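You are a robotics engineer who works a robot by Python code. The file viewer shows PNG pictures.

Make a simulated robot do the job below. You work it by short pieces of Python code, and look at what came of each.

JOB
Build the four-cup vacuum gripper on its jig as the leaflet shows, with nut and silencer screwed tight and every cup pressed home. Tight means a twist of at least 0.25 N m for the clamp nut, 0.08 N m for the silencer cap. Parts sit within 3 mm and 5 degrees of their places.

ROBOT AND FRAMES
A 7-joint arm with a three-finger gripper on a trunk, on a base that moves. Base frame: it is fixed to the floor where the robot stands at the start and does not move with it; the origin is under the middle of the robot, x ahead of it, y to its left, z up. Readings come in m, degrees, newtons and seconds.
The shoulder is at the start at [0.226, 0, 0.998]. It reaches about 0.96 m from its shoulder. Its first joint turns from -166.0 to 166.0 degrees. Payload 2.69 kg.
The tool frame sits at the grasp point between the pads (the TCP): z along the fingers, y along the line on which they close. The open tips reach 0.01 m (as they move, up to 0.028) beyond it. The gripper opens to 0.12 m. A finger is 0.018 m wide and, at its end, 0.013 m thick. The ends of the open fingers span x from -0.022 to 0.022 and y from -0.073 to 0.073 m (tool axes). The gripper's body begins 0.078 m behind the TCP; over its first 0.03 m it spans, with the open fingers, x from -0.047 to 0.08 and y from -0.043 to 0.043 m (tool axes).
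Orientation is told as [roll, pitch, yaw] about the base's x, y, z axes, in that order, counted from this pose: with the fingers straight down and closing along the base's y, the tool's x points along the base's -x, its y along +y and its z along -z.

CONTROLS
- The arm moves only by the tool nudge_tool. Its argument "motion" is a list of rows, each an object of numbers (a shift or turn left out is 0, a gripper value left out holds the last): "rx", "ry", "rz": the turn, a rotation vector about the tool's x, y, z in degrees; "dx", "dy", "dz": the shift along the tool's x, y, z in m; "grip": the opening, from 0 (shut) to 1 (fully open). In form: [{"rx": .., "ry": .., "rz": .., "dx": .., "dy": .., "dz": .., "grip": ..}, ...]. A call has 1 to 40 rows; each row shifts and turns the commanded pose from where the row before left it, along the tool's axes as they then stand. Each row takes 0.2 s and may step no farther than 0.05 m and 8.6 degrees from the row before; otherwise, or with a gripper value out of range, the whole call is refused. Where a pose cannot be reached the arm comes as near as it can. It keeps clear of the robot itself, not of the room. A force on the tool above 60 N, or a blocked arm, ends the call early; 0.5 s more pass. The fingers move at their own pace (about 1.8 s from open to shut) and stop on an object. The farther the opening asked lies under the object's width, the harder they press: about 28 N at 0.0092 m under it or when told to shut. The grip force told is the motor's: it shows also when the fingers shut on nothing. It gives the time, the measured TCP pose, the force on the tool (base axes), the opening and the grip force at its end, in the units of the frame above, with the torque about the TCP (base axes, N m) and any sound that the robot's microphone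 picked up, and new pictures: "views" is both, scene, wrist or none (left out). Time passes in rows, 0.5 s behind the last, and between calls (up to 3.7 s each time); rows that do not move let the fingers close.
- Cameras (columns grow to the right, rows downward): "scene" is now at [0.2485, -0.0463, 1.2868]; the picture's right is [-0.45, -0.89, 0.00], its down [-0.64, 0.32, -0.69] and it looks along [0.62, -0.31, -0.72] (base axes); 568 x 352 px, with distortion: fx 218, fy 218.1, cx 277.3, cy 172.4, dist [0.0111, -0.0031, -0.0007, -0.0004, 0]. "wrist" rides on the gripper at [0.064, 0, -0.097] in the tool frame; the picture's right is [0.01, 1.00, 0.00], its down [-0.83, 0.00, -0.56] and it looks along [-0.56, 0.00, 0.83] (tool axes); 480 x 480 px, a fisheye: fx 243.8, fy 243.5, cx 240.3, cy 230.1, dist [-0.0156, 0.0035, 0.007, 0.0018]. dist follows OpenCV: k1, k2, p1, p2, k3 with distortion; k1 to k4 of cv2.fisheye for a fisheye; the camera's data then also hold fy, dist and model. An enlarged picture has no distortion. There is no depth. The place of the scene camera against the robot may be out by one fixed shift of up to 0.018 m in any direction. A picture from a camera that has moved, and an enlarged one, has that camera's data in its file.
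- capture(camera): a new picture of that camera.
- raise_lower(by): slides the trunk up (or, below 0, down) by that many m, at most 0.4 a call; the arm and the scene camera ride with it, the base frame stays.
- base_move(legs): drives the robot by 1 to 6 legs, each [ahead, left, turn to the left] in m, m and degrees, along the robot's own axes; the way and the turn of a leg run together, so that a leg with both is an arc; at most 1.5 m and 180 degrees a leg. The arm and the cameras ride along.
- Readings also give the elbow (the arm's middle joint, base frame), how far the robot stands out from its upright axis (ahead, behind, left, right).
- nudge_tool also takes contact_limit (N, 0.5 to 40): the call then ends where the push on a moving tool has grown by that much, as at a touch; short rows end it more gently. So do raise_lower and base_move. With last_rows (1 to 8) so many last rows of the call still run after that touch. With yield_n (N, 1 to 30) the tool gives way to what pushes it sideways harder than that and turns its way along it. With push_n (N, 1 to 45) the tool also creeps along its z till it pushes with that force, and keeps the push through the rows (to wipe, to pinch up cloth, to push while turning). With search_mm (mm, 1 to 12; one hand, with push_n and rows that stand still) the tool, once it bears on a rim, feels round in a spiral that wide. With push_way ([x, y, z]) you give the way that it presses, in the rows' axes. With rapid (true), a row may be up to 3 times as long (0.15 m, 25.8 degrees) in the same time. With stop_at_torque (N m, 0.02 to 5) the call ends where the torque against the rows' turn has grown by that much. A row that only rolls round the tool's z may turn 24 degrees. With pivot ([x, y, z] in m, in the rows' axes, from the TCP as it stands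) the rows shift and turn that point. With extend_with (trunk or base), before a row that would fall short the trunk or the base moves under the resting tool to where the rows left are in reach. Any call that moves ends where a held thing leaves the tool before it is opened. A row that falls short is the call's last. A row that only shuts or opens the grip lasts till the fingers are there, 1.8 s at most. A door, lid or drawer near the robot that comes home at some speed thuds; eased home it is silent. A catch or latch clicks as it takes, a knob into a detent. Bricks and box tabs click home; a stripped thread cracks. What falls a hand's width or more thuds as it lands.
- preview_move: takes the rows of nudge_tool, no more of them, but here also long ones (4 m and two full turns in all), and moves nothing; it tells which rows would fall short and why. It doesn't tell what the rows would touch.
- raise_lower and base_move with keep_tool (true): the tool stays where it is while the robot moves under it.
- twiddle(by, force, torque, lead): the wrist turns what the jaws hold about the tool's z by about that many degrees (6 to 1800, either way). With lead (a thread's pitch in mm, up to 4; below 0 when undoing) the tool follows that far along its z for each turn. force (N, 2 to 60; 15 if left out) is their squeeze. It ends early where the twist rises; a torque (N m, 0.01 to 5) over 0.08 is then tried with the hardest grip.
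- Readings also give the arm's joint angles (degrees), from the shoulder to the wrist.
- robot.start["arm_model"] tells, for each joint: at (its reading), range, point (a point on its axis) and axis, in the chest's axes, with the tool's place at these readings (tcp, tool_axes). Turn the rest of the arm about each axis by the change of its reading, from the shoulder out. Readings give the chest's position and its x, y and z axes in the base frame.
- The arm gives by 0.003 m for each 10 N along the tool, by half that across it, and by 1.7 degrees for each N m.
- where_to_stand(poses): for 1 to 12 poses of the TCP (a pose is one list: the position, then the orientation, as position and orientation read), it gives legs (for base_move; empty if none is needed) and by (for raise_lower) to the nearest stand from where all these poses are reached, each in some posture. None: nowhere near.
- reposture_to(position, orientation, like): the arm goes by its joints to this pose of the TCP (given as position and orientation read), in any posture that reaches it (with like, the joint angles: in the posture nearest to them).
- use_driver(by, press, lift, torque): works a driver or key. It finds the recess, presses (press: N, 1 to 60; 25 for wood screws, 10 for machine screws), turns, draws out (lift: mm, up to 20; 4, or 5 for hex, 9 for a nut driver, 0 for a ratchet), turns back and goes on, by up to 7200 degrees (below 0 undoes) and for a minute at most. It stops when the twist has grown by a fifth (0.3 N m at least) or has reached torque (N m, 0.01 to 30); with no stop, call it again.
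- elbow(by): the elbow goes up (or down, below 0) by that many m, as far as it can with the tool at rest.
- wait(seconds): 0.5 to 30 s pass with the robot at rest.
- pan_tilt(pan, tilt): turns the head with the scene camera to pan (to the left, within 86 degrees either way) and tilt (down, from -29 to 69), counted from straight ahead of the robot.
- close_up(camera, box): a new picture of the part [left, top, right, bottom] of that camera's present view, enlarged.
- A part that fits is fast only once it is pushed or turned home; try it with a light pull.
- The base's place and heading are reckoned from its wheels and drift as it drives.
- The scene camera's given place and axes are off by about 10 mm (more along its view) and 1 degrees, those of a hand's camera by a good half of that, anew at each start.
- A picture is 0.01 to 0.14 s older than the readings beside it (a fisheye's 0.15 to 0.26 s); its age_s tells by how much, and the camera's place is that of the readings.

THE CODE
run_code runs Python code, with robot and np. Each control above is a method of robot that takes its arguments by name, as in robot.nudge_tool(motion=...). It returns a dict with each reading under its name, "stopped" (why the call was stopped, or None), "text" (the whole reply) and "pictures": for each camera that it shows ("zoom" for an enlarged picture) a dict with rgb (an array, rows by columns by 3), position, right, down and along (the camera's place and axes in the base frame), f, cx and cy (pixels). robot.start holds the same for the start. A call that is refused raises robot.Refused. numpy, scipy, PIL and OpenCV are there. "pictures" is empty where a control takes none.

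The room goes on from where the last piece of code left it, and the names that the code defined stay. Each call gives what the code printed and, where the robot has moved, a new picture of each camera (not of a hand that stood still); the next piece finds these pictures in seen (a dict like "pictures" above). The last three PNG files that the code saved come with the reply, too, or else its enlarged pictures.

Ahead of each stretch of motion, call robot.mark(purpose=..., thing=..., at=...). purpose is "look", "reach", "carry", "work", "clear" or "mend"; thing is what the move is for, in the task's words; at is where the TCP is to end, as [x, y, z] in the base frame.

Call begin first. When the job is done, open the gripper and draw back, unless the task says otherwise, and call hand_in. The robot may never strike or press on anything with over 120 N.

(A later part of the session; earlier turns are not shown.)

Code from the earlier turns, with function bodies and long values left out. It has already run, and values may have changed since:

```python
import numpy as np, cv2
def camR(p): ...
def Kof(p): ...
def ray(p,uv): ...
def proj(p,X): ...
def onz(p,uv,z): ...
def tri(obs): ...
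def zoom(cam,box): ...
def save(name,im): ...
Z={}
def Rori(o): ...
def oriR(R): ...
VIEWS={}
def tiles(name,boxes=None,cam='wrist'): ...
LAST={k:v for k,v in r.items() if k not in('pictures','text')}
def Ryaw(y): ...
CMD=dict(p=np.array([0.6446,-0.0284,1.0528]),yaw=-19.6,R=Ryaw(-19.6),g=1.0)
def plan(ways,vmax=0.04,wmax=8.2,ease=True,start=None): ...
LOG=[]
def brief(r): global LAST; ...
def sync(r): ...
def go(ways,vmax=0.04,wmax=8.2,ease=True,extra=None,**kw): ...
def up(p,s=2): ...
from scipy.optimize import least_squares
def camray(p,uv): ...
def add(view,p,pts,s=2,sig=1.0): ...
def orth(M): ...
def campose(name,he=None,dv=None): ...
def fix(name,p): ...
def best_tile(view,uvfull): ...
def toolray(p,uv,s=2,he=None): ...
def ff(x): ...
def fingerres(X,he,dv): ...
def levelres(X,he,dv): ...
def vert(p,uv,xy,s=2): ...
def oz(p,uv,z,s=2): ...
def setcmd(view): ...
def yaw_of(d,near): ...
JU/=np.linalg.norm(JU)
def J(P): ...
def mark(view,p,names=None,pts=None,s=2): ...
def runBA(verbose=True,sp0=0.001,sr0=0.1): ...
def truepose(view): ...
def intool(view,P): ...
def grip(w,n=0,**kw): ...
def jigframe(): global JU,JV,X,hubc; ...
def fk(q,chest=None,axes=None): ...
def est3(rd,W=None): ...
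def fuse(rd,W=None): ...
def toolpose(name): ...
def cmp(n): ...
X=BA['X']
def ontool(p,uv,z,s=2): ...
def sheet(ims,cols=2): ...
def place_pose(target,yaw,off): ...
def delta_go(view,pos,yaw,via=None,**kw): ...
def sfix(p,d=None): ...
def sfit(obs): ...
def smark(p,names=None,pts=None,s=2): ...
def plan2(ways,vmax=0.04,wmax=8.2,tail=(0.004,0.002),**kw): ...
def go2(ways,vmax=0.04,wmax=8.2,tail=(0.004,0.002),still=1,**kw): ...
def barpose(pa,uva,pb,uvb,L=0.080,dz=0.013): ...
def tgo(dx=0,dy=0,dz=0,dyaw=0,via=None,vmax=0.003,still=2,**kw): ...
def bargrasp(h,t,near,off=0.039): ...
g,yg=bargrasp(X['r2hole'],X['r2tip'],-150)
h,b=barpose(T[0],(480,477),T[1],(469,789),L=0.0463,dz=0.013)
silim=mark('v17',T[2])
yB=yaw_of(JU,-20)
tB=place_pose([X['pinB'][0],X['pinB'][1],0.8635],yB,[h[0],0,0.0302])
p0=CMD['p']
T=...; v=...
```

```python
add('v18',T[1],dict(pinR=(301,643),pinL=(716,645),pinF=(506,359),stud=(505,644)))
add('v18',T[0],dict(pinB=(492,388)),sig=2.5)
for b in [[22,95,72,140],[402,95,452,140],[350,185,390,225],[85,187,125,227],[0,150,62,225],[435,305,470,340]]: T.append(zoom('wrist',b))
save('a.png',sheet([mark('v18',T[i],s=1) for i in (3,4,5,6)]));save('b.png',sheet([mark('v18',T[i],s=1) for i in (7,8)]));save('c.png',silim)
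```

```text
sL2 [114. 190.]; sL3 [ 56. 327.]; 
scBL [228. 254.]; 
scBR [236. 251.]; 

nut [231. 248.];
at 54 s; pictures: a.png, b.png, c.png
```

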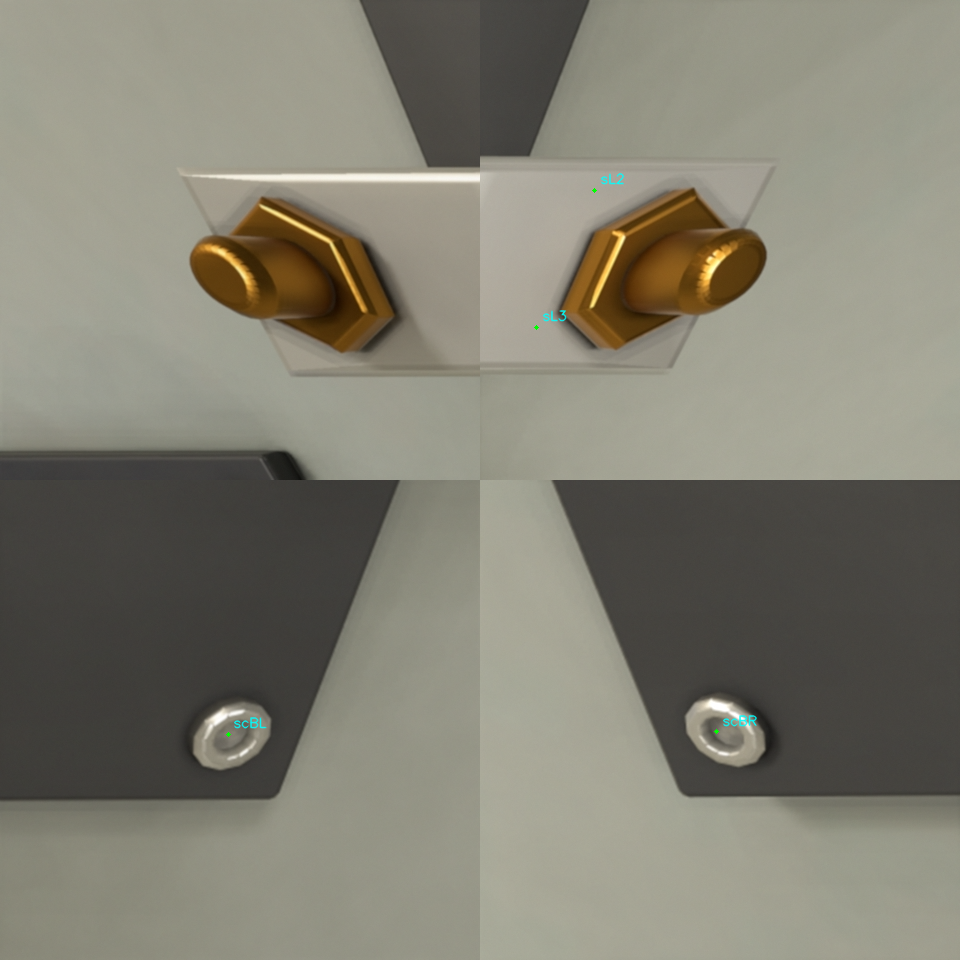

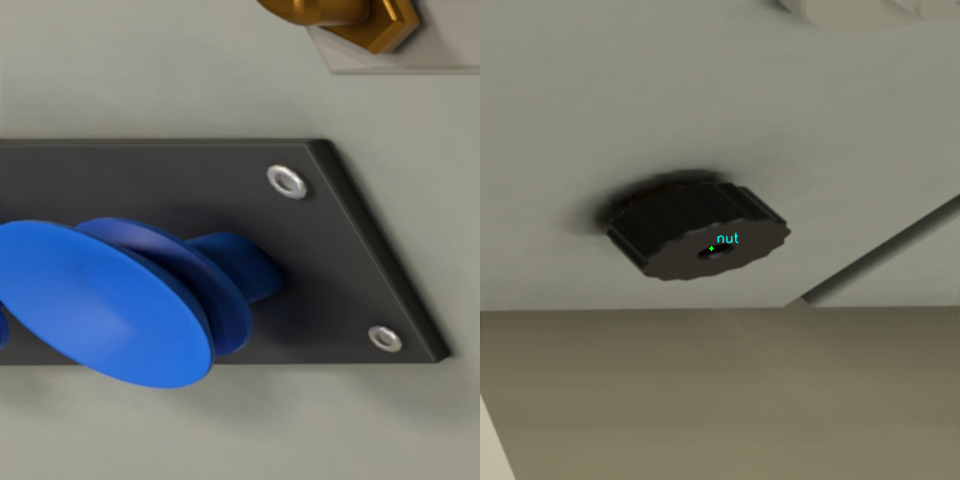

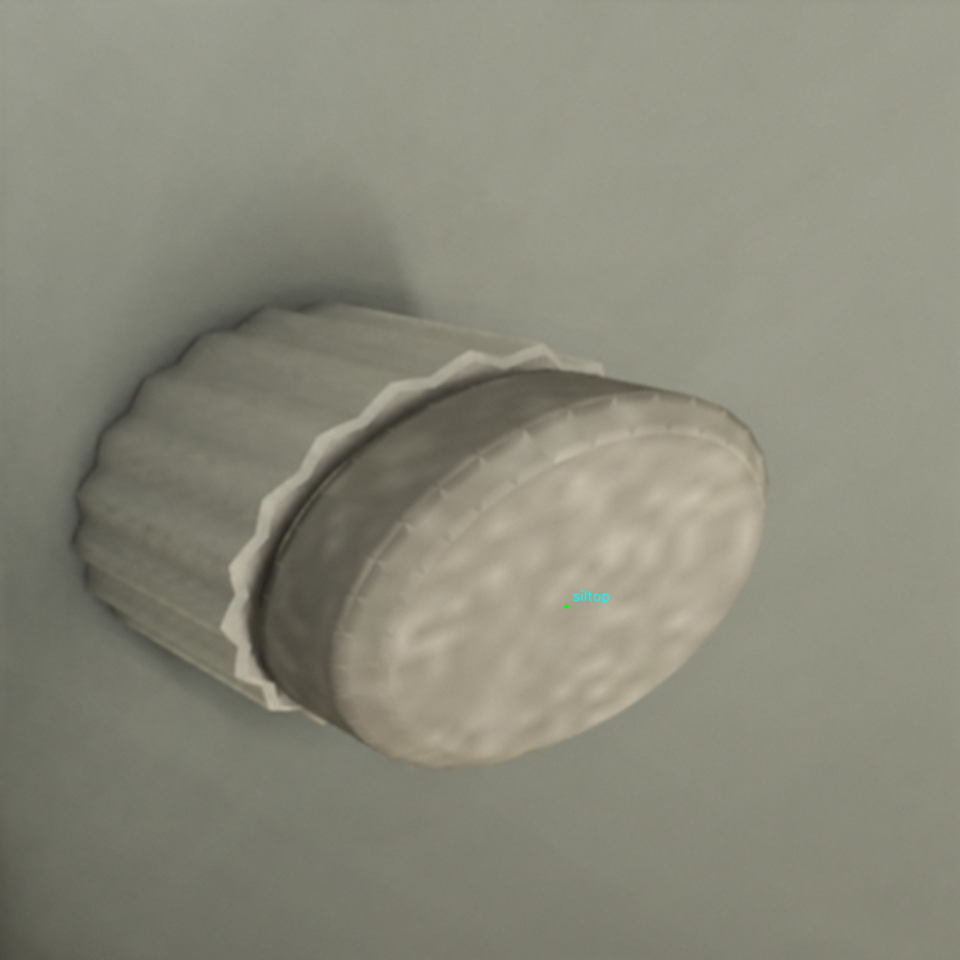

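```python
add('v18',T[3],dict(barbR=(221,275)),s=1);add('v18',T[4],dict(barbL=(256,270)),s=1);add('v18',T[5],dict(scBL=(231,255)),s=1);add('v18',T[6],dict(scBR=(245,251)),s=1)
add('v18',T[7],dict(rk2=(286,181),rk1=(385,338)),s=1);add('v18',T[8],dict(nut=(236,250)),s=1)
add('v17',VIEWS['v17']['tiles'][2],dict(siltop=(573,597)),sig=2)
runBA(['barbL','barbR','pinB','stud','nut','wash','siltop'],sp0=0.0006,sr0=0.07);jigframe();cmp('v18')
pin=intool('v18',X['pinB']);print('pin',pin,J(X['barbL']),J(X['barbR']))
h,b=barpose(T[0],(488,483),T[2],(476,809),L=0.0463);print(h,b,np.degrees(np.arctan2((h-b)[1],(h-b)[0])))
p,R=truepose('v18');print('slot dir in tool', np.degrees(np.arctan2((R.T@-JU)[1],(R.T@-JU)[0])))
d=pin-h;print(d)
if np.abs(d[:2]).max()<0.002:
    r=tgo(dx=d[0],dy=d[1],dz=d[2]-0.010+0.0095,via=0.15,vmax=0.0025,contact_limit=7,still=1)
    v=tiles('v19',[[194,108,276,190]]);T=v['tiles']
    save('a.png',mark('v19',T[0]));Z['s13']=zoom('scene',[195,150,305,225]);save('b.png',up(Z['s13']))
```

```text
rms 0.5 he mm [-1.32  1.2   9.95] +- [0.21 0.19 0.5 ] deg [-0.391  0.616  0.04 ] +- [0.039 0.049 0.064]
  v5 [ 0.16 -0.24  0.12] [-0.033  0.025 -0.021]
  v6 [-0.13  0.07  0.18] [-0.003 -0.03  -0.011]
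  v9 [-0.81 -0.62  3.75] [0.053 0.001 0.147]
  v10 [ 0.26 -0.   -0.59] [-0.008 -0.    -0.009]
  v11 [0.31 0.42 1.46] [ 0.044 -0.04   0.007]
  v15 [0.19 0.38 0.04] [ 0.064 -0.026  0.007]
  v17 [-0.02 -0.55 -0.37] [ 0.003  0.001 -0.014]
  v18 [-0.24 -0.29  0.1 ] [-0.04   0.002 -0.001]
  outliers []
   barbL [ 0.6797 -0.226   0.8478] [ 9.9 29.7 32.2]
   barbR [ 0.5981 -0.4697  0.8509] [ 4.3 12.7 13.8]
   pinB [ 0.6609 -0.3567  0.8575] [0.3 0.3 0.6]
   stud [ 0.6381 -0.3492  0.8842] [0.3 0.3 0.7]
   nut [ 1.0974 -0.046   0.8163] [1.1 0.6 0.8]
   wash [ 0.9702 -0.0285  0.8153] [0.7 0.5 0.8]
   siltop [0.7904 0.0436 0.8322] [0.4 0.4 0.7]
v18 [ 0.6989 -0.3695  0.8923] [  0.13   0.05 -18.62] (array([ 0.9,  0.1, -1. ]), array([ 0.08,  0.02, -0.08])) (array([-0.2,  0.6,  0.8]), array([0.04, 0.01, 0.07])) (array([ 0.4, -0.3, -1. ]), array([ 0.  , -0.06, -0.06]))
pin [ 0.04   -0.      0.0348] [0.0008 0.13   0.8478] [-0.0001 -0.127   0.8509]
[ 0.0391 -0.0001  0.0178] [-0.0072 -0.0001  0.0048] 0.03315179284354248
slot dir in tool -0.29333581556761973
[0.0009 0.     0.017 ]
t 55.9 stop stopped in row 8: the force on the tool changed by as much as was asked; the commanded pose now lies on the row's line, as far along as the tool got pos [0.698, -0.3703, 0.8799] ori [0.2, 0.1, -18.7] F [-0.3, -0.6, 0.8] T [0.0, -0.03, -0.01] open 0.0218 gf 28.0
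   q [78.3, 99.5, -78.9, 111.8, -76.8, 96.6, -145.8] elbow [0.3472, -0.4325, 1.0662] cmd [ 0.697  -0.3687  0.8802] -18.32 chest z 1.0003
    {"joints allow a turn about the tool's z of": [150.0, -20.0], 'stopped in row 8': "the force on the tool changed by as much as was asked; the commanded pose now lies on the row's line, as far along as the tool got"}
   fused [ 0.6977 -0.3696  0.8802]
pinB [498. 460.];
at 56 s; pictures: scene, wrist, a.png, b.png
```

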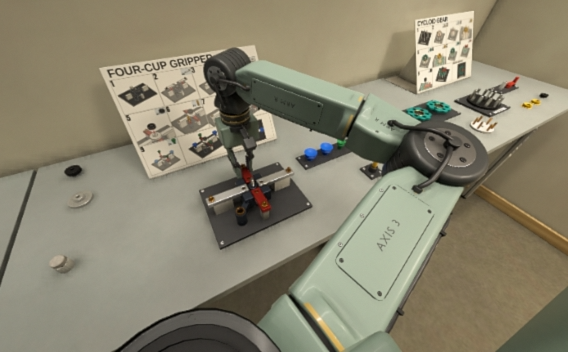

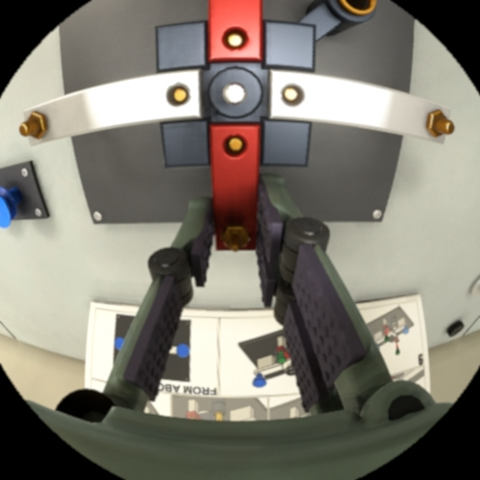

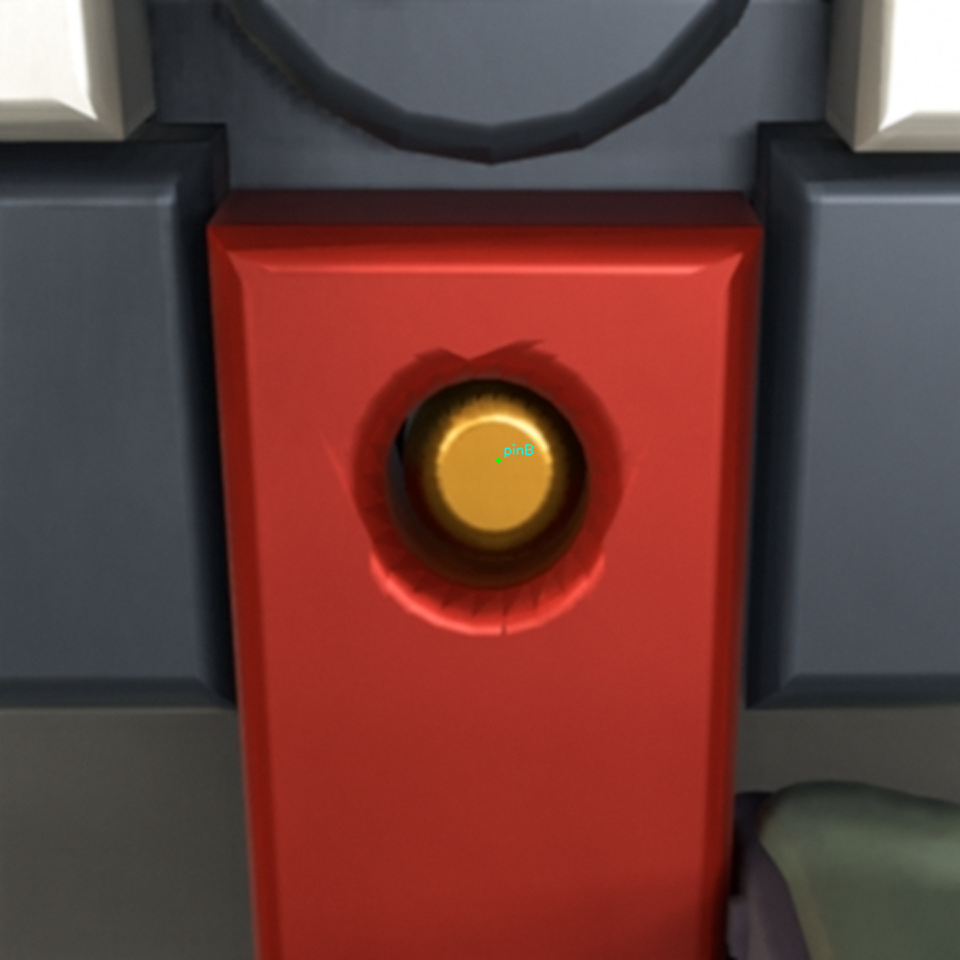

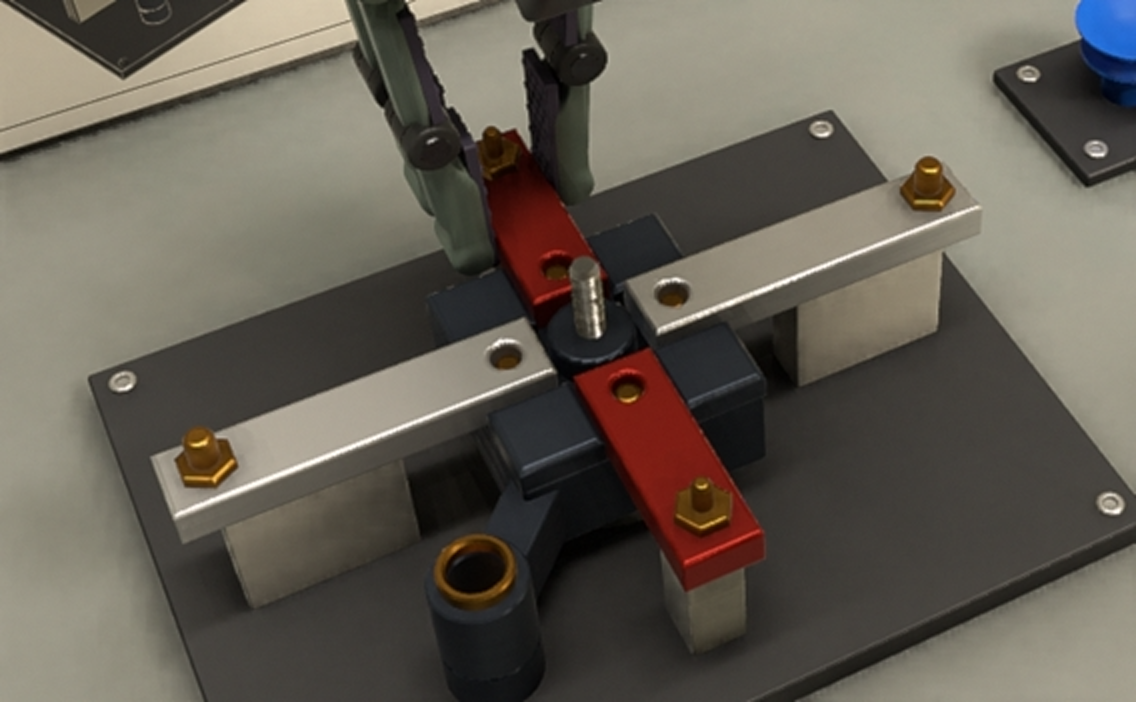

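```python
def circ(c,r,z,n=72): 
    a=np.linspace(0,2*np.pi,n+1);return np.stack([c[0]+r*np.cos(a),c[1]+r*np.sin(a),np.full(n+1,z)],1)
def overlay(q,curves,s=2,im=None):
    im=up(q,s).copy() if im is None else im
    for C in curves:
        u=(proj(q,C)+.5)*s-.5
        cv2.polylines(im,[np.round(u*16).astype(np.int32)],False,(0,255,0),1,cv2.LINE_AA,4)
    return im
def fitcirc(q,uvs,c=None,z=None,s=2):
    """circle through picked rim points; either centre xy or height is given"""
    def f(x):
        zz=z if z is not None else x[0];cc=c[:2] if c is not None else x[1:3]
        return [np.linalg.norm(oz(q,u,zz,s)[:2]-cc)-x[3] for u in uvs]
    P=np.mean([oz(q,u,z or 0.81,s) for u in uvs],0)
    x=least_squares(f,[P[2],P[0],P[1],0.01],x_scale=0.001);return x.x,np.abs(x.fun).max()
q=fix('v9',VIEWS['v9']['tiles'][2]);w=X['wash']
print('boss top',fitcirc(q,[(303,522),(360,472),(535,545),(592,650),(530,705),(380,650)],c=w))
print('boss base',fitcirc(q,[(440,451),(560,490),(640,570),(657,630)],c=w))
print('disc top',fitcirc(q,[(190,400),(330,272),(600,365),(790,560),(828,670),(700,803),(260,560)],c=w))
print('disc base',fitcirc(q,[(420,262),(600,310),(780,440),(880,620),(877,700)],c=w))
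q=fix('v18',VIEWS['v18']['tiles'][8]);n=X['nut']
print('nut top',fitcirc(q,[(163,270),(200,280),(270,264),(310,232),(270,219),(200,237)],c=n,s=1))
print('nut base',fitcirc(q,[(127,232),(160,203),(230,182),(270,188)],c=n,s=1))
q=fix('v17',VIEWS['v17']['tiles'][2]);sp=X['siltop']
print('sil upper',fitcirc(q,[(330,670),(400,522),(525,430),(660,391),(765,470),(440,767)],c=sp))
print('sil knurl top',fitcirc(q,[(222,628),(228,572),(262,503),(316,436),(393,383),(470,351),(545,344),(272,708)],c=sp))
print('sil base',fitcirc(q,[(75,545),(77,498),(102,435),(146,380),(207,335),(270,306),(335,303)],c=sp))
```

```text
boss top (array([ 0.8154,  0.9748, -0.023 ,  0.012 ]), np.float64(0.0005519337479845243))
boss base (array([ 0.8076,  0.9733, -0.0373,  0.0116]), np.float64(0.00019525444326971148))
disc top (array([ 0.8072,  0.9672, -0.0358,  0.0275]), np.float64(0.0005128277917401114))
disc base (array([ 0.7994,  0.9533, -0.0526,  0.0276]), np.float64(0.0004761725519146949))
nut top (array([ 0.8165,  1.1157, -0.0342,  0.0194]), np.float64(0.000463109385082483))
nut base (array([ 0.8054,  1.0936, -0.0577,  0.02  ]), np.float64(0.0004337758430271593))
sil upper (array([0.8303, 0.7952, 0.0277, 0.0127]), np.float64(0.00041075223464501383))
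sil knurl top (array([0.8198, 0.7824, 0.0443, 0.0138]), np.float64(0.00022396655783128716))
sil base (array([0.7987, 0.8241, 0.0615, 0.0136]), np.float64(0.0002557175724629424))
at 56 s; pictures: none, as the robot has not moved
```

```python
Wf=fix('v15',VIEWS['v15']['full'])
base=np.array([0.1449,-0.0045,0])
for u in [(110,270),(200,276),(300,275),(400,268)]:
    P=onz(Wf,u,0.8015);print(P,(P-base)@JU)
print(robot.where_to_stand(poses=[[1.0974,-0.046,0.833,0,0,-60],[1.0974,-0.046,0.875,0,0,-60],[0.638,-0.349,0.9,0,0,-110],[0.59,-0.74,0.87,0,0,-150],[0.603,-0.28,0.9,0,0,-110]])['text'])
Z['cups']=zoom('scene',[290,120,400,188]);save('a.png',up(Z['cups']))
q=sfix(Z['cups'])
```

```text
[ 0.5204 -0.1581  0.8015] 0.40477402521890893
[ 0.484  -0.2567  0.8015] 0.40121303488907273
[ 0.451  -0.3561  0.8015] 0.4011705257841111
[ 0.4102 -0.4818  0.8015] 0.4018911869918106
legs: [[0.225, 0.0, 0.0], [0.0, 0.0, 15.0]]
by: -0.1
at 56 s; pictures: scene, wrist, a.png
```

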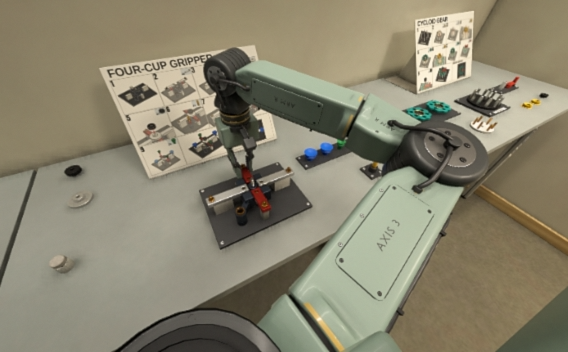

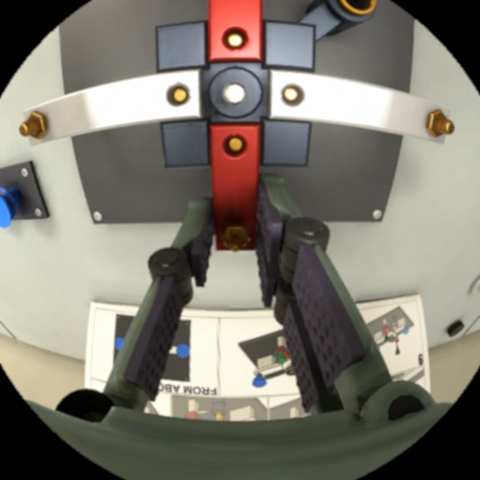

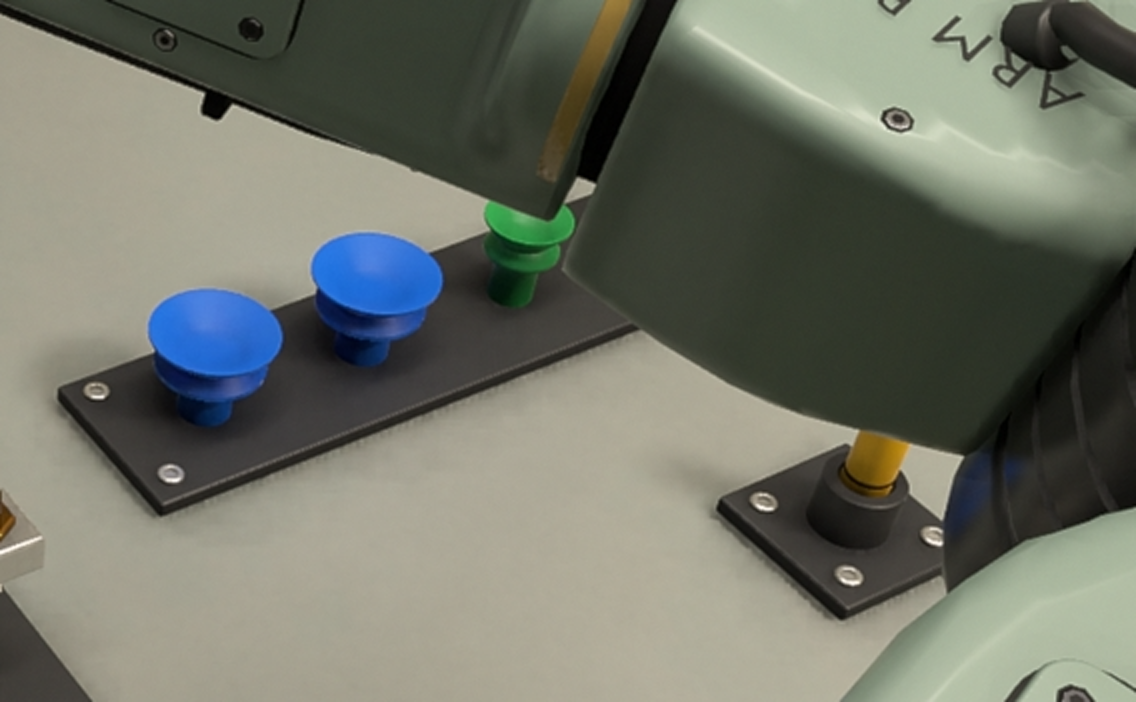

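```python
HD=np.array([0.9419,-0.336,0])
for step in (0.04,0.05,0.06):
    t=X['nut']-step*HD
    rows,end=plan([((CMD['p'][0],CMD['p'][1],0.93),CMD['yaw'],None),((0.85,-0.12,0.93),-60,None),((t[0],t[1],0.88),-80,None),((t[0],t[1],0.832),-80,None)])
    print(step,robot.preview_move(motion=rows)['text'])
```

```text
0.04 every row is in reach
0.05 every row is in reach
0.06 every row is in reach
at 56 s; pictures: scene, wrist
```

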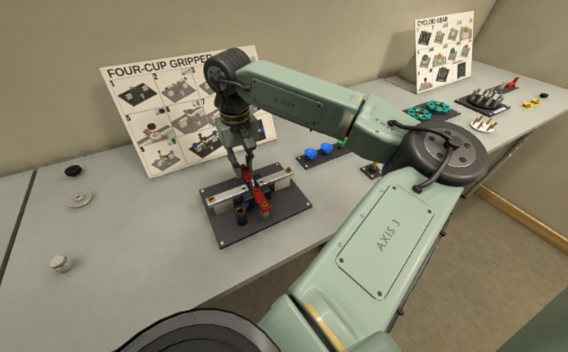

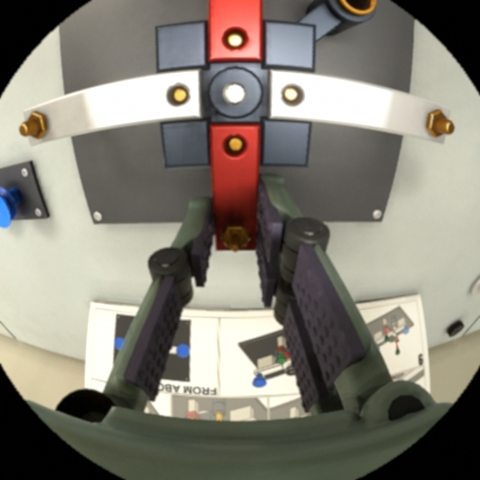

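```python
robot.mark(purpose='clear',thing='second red arm',at=[0.697,-0.369,0.92])
r=grip(0.038)
w=X['wash'];g=np.array([w[0],w[1],0.8372]);yg=-18.3
p0=CMD['p']
robot.mark(purpose='reach',thing='clamp washer',at=[float(x) for x in g])
r=go2([((p0[0],p0[1],0.922),CMD['yaw'],None),((0.80,-0.16,0.915),yg,0.04/0.12),((g[0]-0.02,g[1]-0.015,0.885),yg,None),((g[0],g[1],0.868),yg,None),(g,yg,None)],tail=(0.007,0.004,0.002),still=1)
v=tiles('v20',[[195,180,277,262],[165,150,310,295]]);T=v['tiles']
save('a.png',mark('v20',T[0]));save('b.png',mark('v20',T[1]))
```

```text
t 56.6 stop None pos [0.6981, -0.3702, 0.8798] ori [0.2, 0.1, -18.7] F [0.6, 0.7, 0.2] T [0.01, -0.01, -0.01] open 0.0382 gf 0.0
   q [78.3, 99.5, -78.9, 111.8, -76.8, 96.6, -145.8] elbow [0.3472, -0.4325, 1.0662] cmd [ 0.697  -0.3687  0.8802] -18.32 chest z 1.0003
    {'mean force': [0.07, -0.17, 0.3], "joints allow a turn about the tool's z of": [150.0, -20.0]}
t 60.5 stop None pos [0.9729, -0.0312, 0.8368] ori [0.2, 0.0, -18.8] F [0.4, 0.8, -0.4] T [0.01, 0.02, -0.01] open 0.0403 gf 0.1
   q [13.0, 101.1, -93.4, 73.3, -78.3, 89.9, -120.9] elbow [0.6735, -0.2369, 1.0622] cmd [ 0.9702 -0.0285  0.8372] -18.3 chest z 0.9981
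    {"joints allow a turn about the tool's z of": [300.0, -50.0]}
wash [513. 390.]; 
wash [490. 427.];
at 61 s; pictures: scene, wrist, a.png, b.png
```

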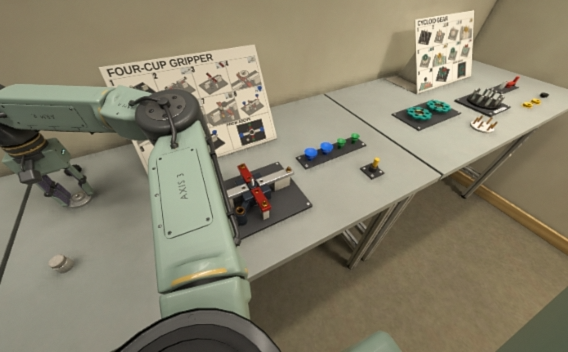

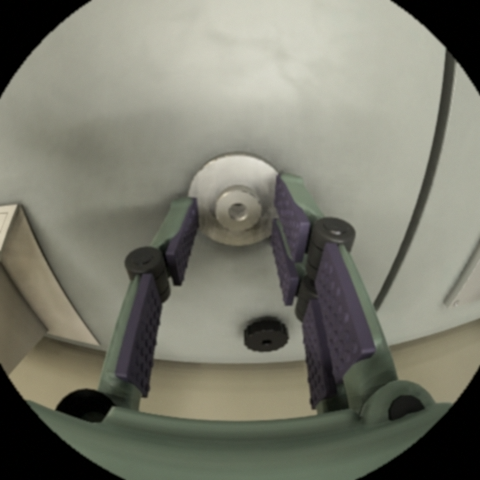

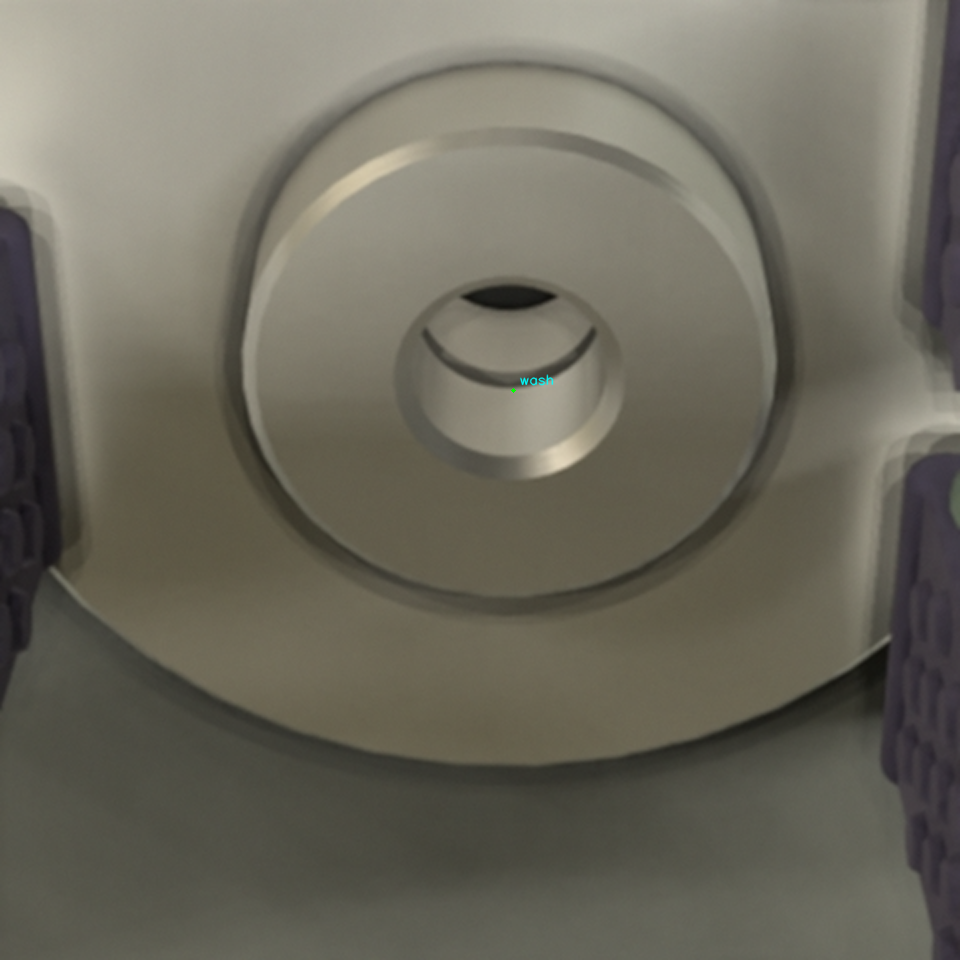

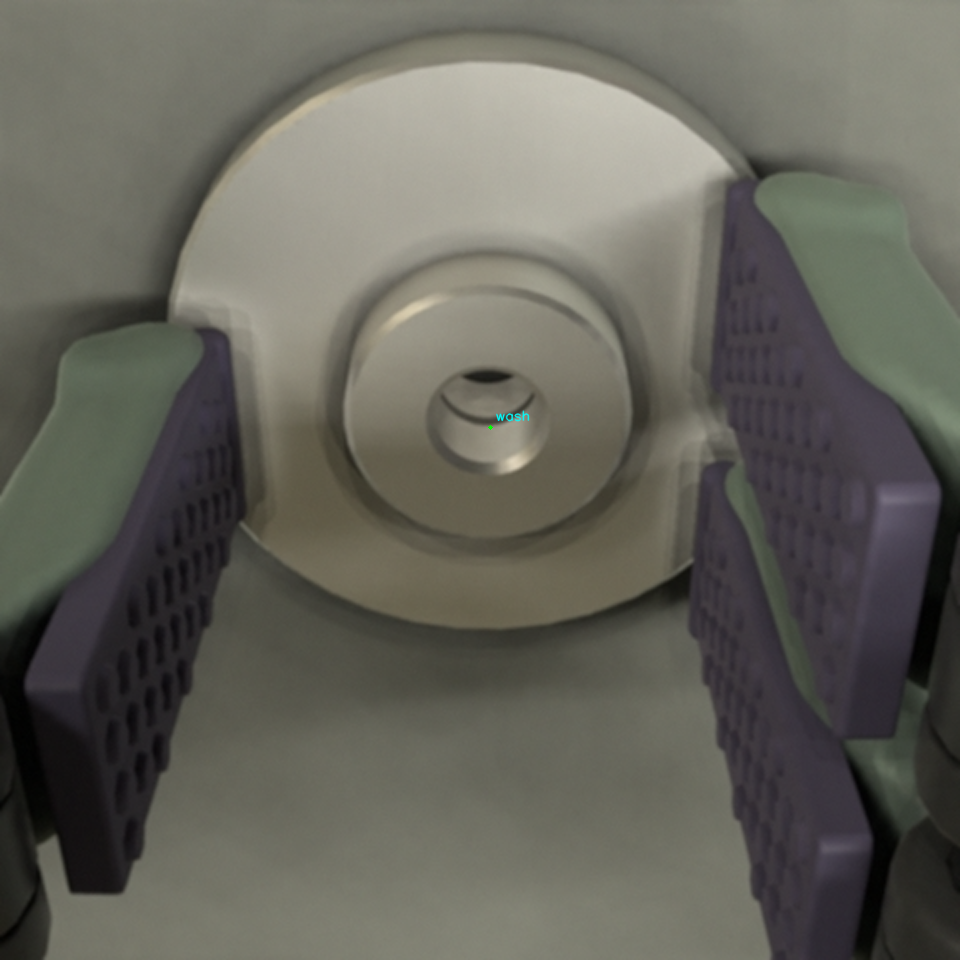

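```python
def toolcirc(p,uvs,r=None,z=None,s=2):
    def f(x):
        zz=x[2] if z is None else z;rr=x[3] if r is None else r
        return [np.linalg.norm(ontool(p,u,zz,s)[:2]-x[:2])-rr for u in uvs]
    x=least_squares(f,[0,0,0.02 if z is None else z,r or 0.01],x_scale=0.001);return x.x,round(np.abs(x.fun).max()*1e3,2)
print(toolcirc(T[0],[(241,365),(505,127),(776,365),(510,597),(330,545),(690,545),(300,205),(720,210)],r=0.012))
print(toolcirc(T[0],[(394,377),(510,276),(625,377),(510,481)],z=0.0215))
print(toolcirc(T[1],[(172,290),(490,58),(735,170),(490,630),(250,530),(690,562),(280,122)],r=0.028))
T.append(zoom('wrist',[235,305,297,367]));save('a.png',mark('v20',T[2]))
for c,l in LOG[-14:]:
    p,R=fuse(l);y=oriR(R);print(((p-c['p'])*1e3).round(1),y[:2].round(2),round((y[2]-c['yaw']+180)%360-180,2))
```

```text
(array([0.0043, 0.0013, 0.0213, 0.012 ]), np.float64(0.22))
(array([0.0039, 0.0013, 0.0097, 0.0052]), np.float64(0.03))
(array([0.0028, 0.0011, 0.032 , 0.028 ]), np.float64(0.33))
nut [474. 546.]; 
[-0.3  0.7  0.8] [-0.11 -0.29] 0.33
[0.3 0.  0. ] [ 0.1  -0.07] -0.12
[ 0.4  0.2 -0.1] [ 0.11 -0.14] -0.12
[0.5 0.7 1.1] [ 0.03 -0.35] -0.23
[0.3 0.2 0.9] [ 0.05 -0.42] -0.23
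[ 0.4 -0.   1.6] [ 0.23 -0.23] -0.07
[0.6 0.2 0. ] [ 0.18 -0.03] -0.05
[ 0.6  0.3 -0.1] [ 0.11 -0.02] -0.05
[ 0.3  0.3 -0.3] [-0.01 -0.12] -0.01
[ 0.3  0.3 -0.3] [-0.01 -0.09] -0.01
[ 1.2 -0.  -1.2] [0.17 0.09] -0.28
[ 0.7 -0.9  0. ] [0.17 0.1 ] -0.33
[ 0.7 -0.8 -0. ] [0.17 0.1 ] -0.33
[ 2.8 -2.6 -0.3] [0.14 0.03] -0.48
at 61 s; pictures: a.png
```

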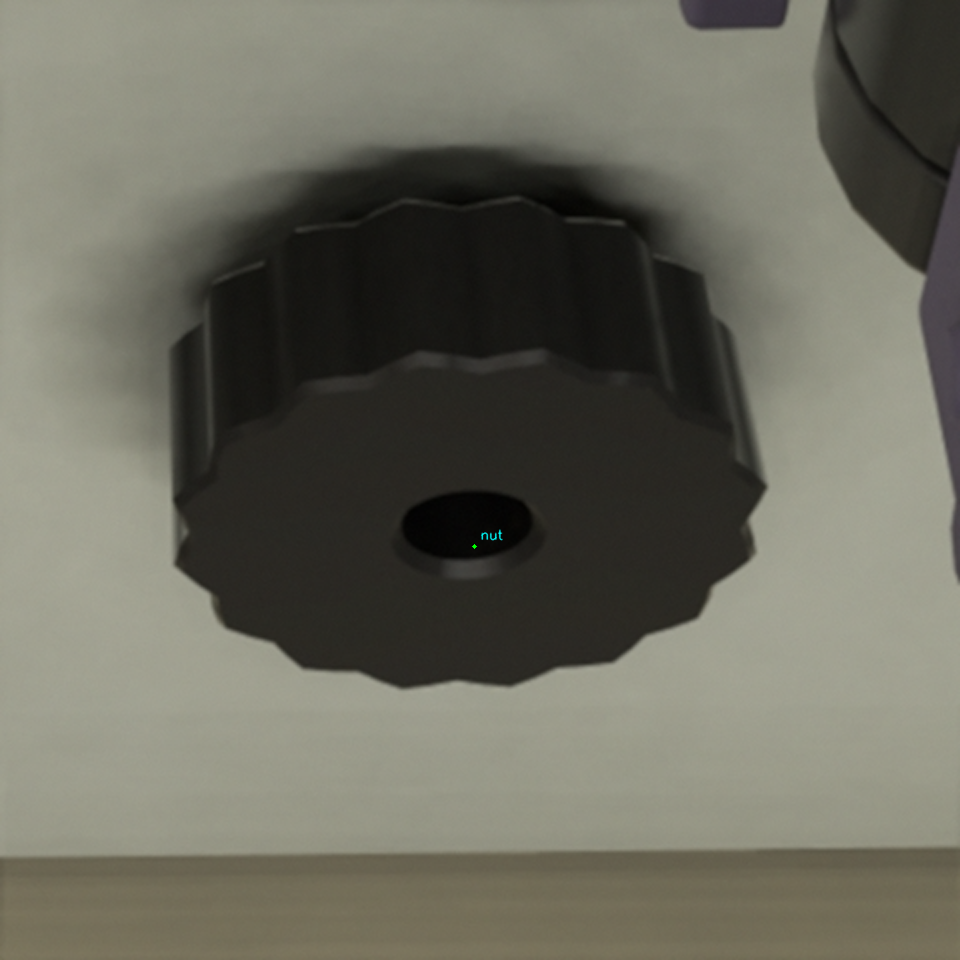

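```python
add('v20',T[0],dict(wash=(510,378)));add('v20',T[2],dict(nut=(469,534)))
d=CMD['R']@np.array([0.004,0.0013,0]);rows,end=plan([(CMD['p']+d,CMD['yaw'],0.032/0.12)],0.003,8.2,False)
r=robot.nudge_tool(motion=rows+[dict(grip=0.010/0.12)]);CMD.update(end);CMD['g']=0.01/0.12;brief(r)
v=tiles('v21',[[195,180,277,262],[165,150,310,295]]);T=v['tiles']
save('a.png',mark('v21',T[0]));save('b.png',mark('v21',T[1]))
```

```text
t 62.0 stop None pos [0.9699, -0.0282, 0.8365] ori [0.2, 0.0, -18.7] F [-0.4, 0.1, 1.1] T [-0.01, -0.02, 0.02] open 0.0224 gf 27.9
   q [13.2, 101.1, -93.3, 74.3, -78.3, 89.8, -120.2] elbow [0.6743, -0.2404, 1.0654] cmd [ 0.9668 -0.026   0.8372] -18.3 chest z 0.9982
    {"joints allow a turn about the tool's z of": [300.0, -50.0]}
wash [476. 473.]; 
wash [470. 472.];
at 62 s; pictures: scene, wrist, a.png, b.png
```

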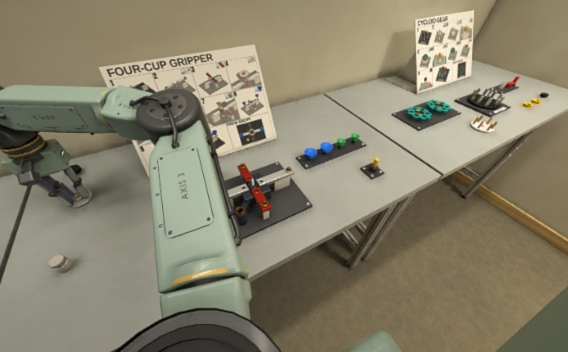

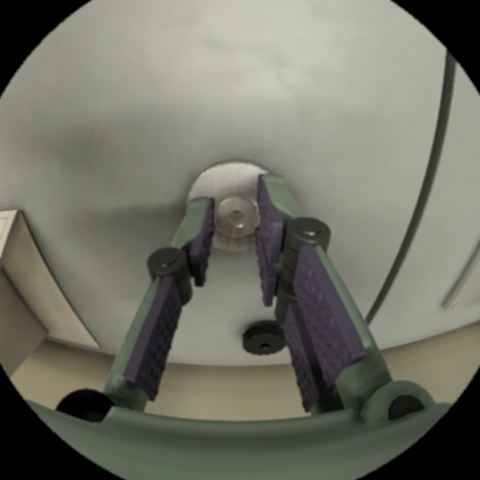

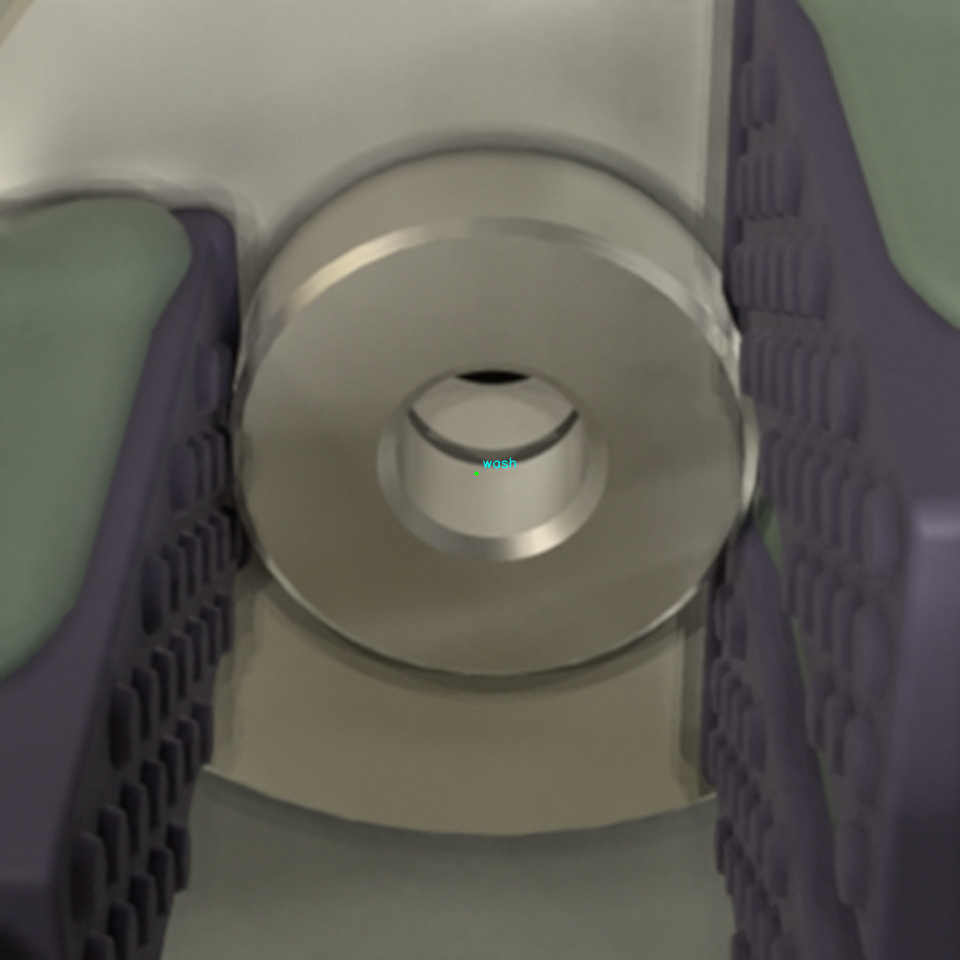

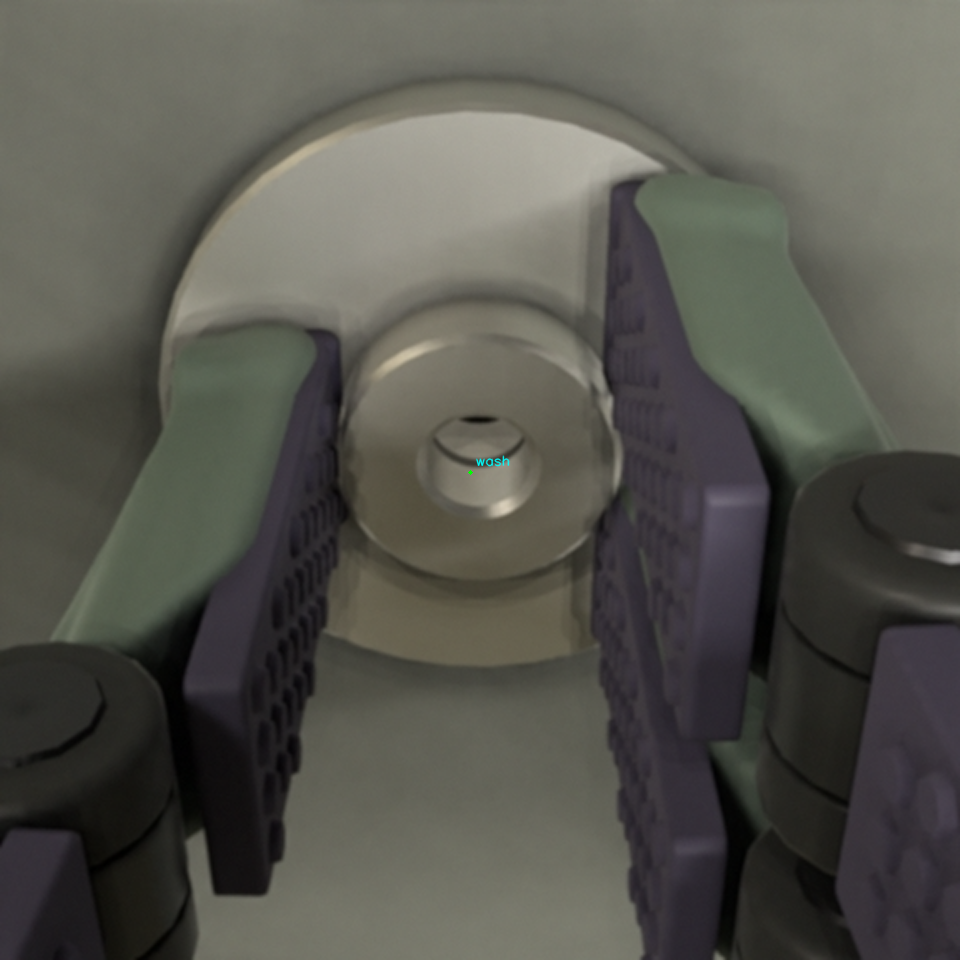

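```python
print(ontool(T[0],(492,462),0.021),toolcirc(T[0],[(231,450),(490,215),(759,450),(490,674),(290,292),(690,290),(320,630)],r=0.012))
s=X['stud'];t=np.array([s[0],s[1],0.9235]);p0=CMD['p']
robot.mark(purpose='carry',thing='clamp washer onto the stud',at=[float(s[0]),float(s[1]),0.895])
r=go2([((p0[0]-0.003,p0[1]-0.002,0.875),CMD['yaw'],None),((0.84,-0.13,0.945),-18.3,None),((t[0],t[1],0.945),-18.3,None),(t,-18.3,None)],tail=(0.005,0.003,0.0015),still=1)
v=tiles('v22',[[195,180,277,262]]);T=v['tiles']
def zoomat(view,P,half=22):
    u=proj(fix(view,VIEWS[view]['full']),P)
    b=[max(0,u[0]-half),max(0,u[1]-half),min(480,u[0]+half),min(480,u[1]+half)]
    t=zoom('wrist',b);VIEWS[view]['tiles'].append(t);return t
save('a.png',mark('v22',T[0]));Z['s22']=zoom('scene',[215,145,295,205]);save('b.png',smark(Z['s22'],names=['stud']))
```

```text
[0.     0.0005 0.021 ] (array([0.0004, 0.0005, 0.0206, 0.012 ]), np.float64(0.34))
t 65.9 stop None pos [0.6391, -0.3509, 0.9218] ori [0.2, 0.0, -18.8] F [0.8, 0.4, -0.3] T [0.03, -0.01, 0.02] open 0.0224 gf 27.9
   q [87.0, 102.2, -71.6, 119.9, -69.9, 99.2, -144.5] elbow [0.2906, -0.4218, 1.0852] cmd [ 0.6381 -0.3492  0.9235] -18.3 chest z 1.0009
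    {"joints allow a turn about the tool's z of": [60.0, -30.0]}
pinR [77. 55.]; pinL [908.  50.]; pinB [497. 415.]; stud [493. 261.]; sB1 [393. 771.]; sB2 [609. 769.]; sB3 [605. 951.]; sB4 [400. 953.]; 
stud [532. 392.];
at 66 s; pictures: scene, wrist, a.png, b.png
```

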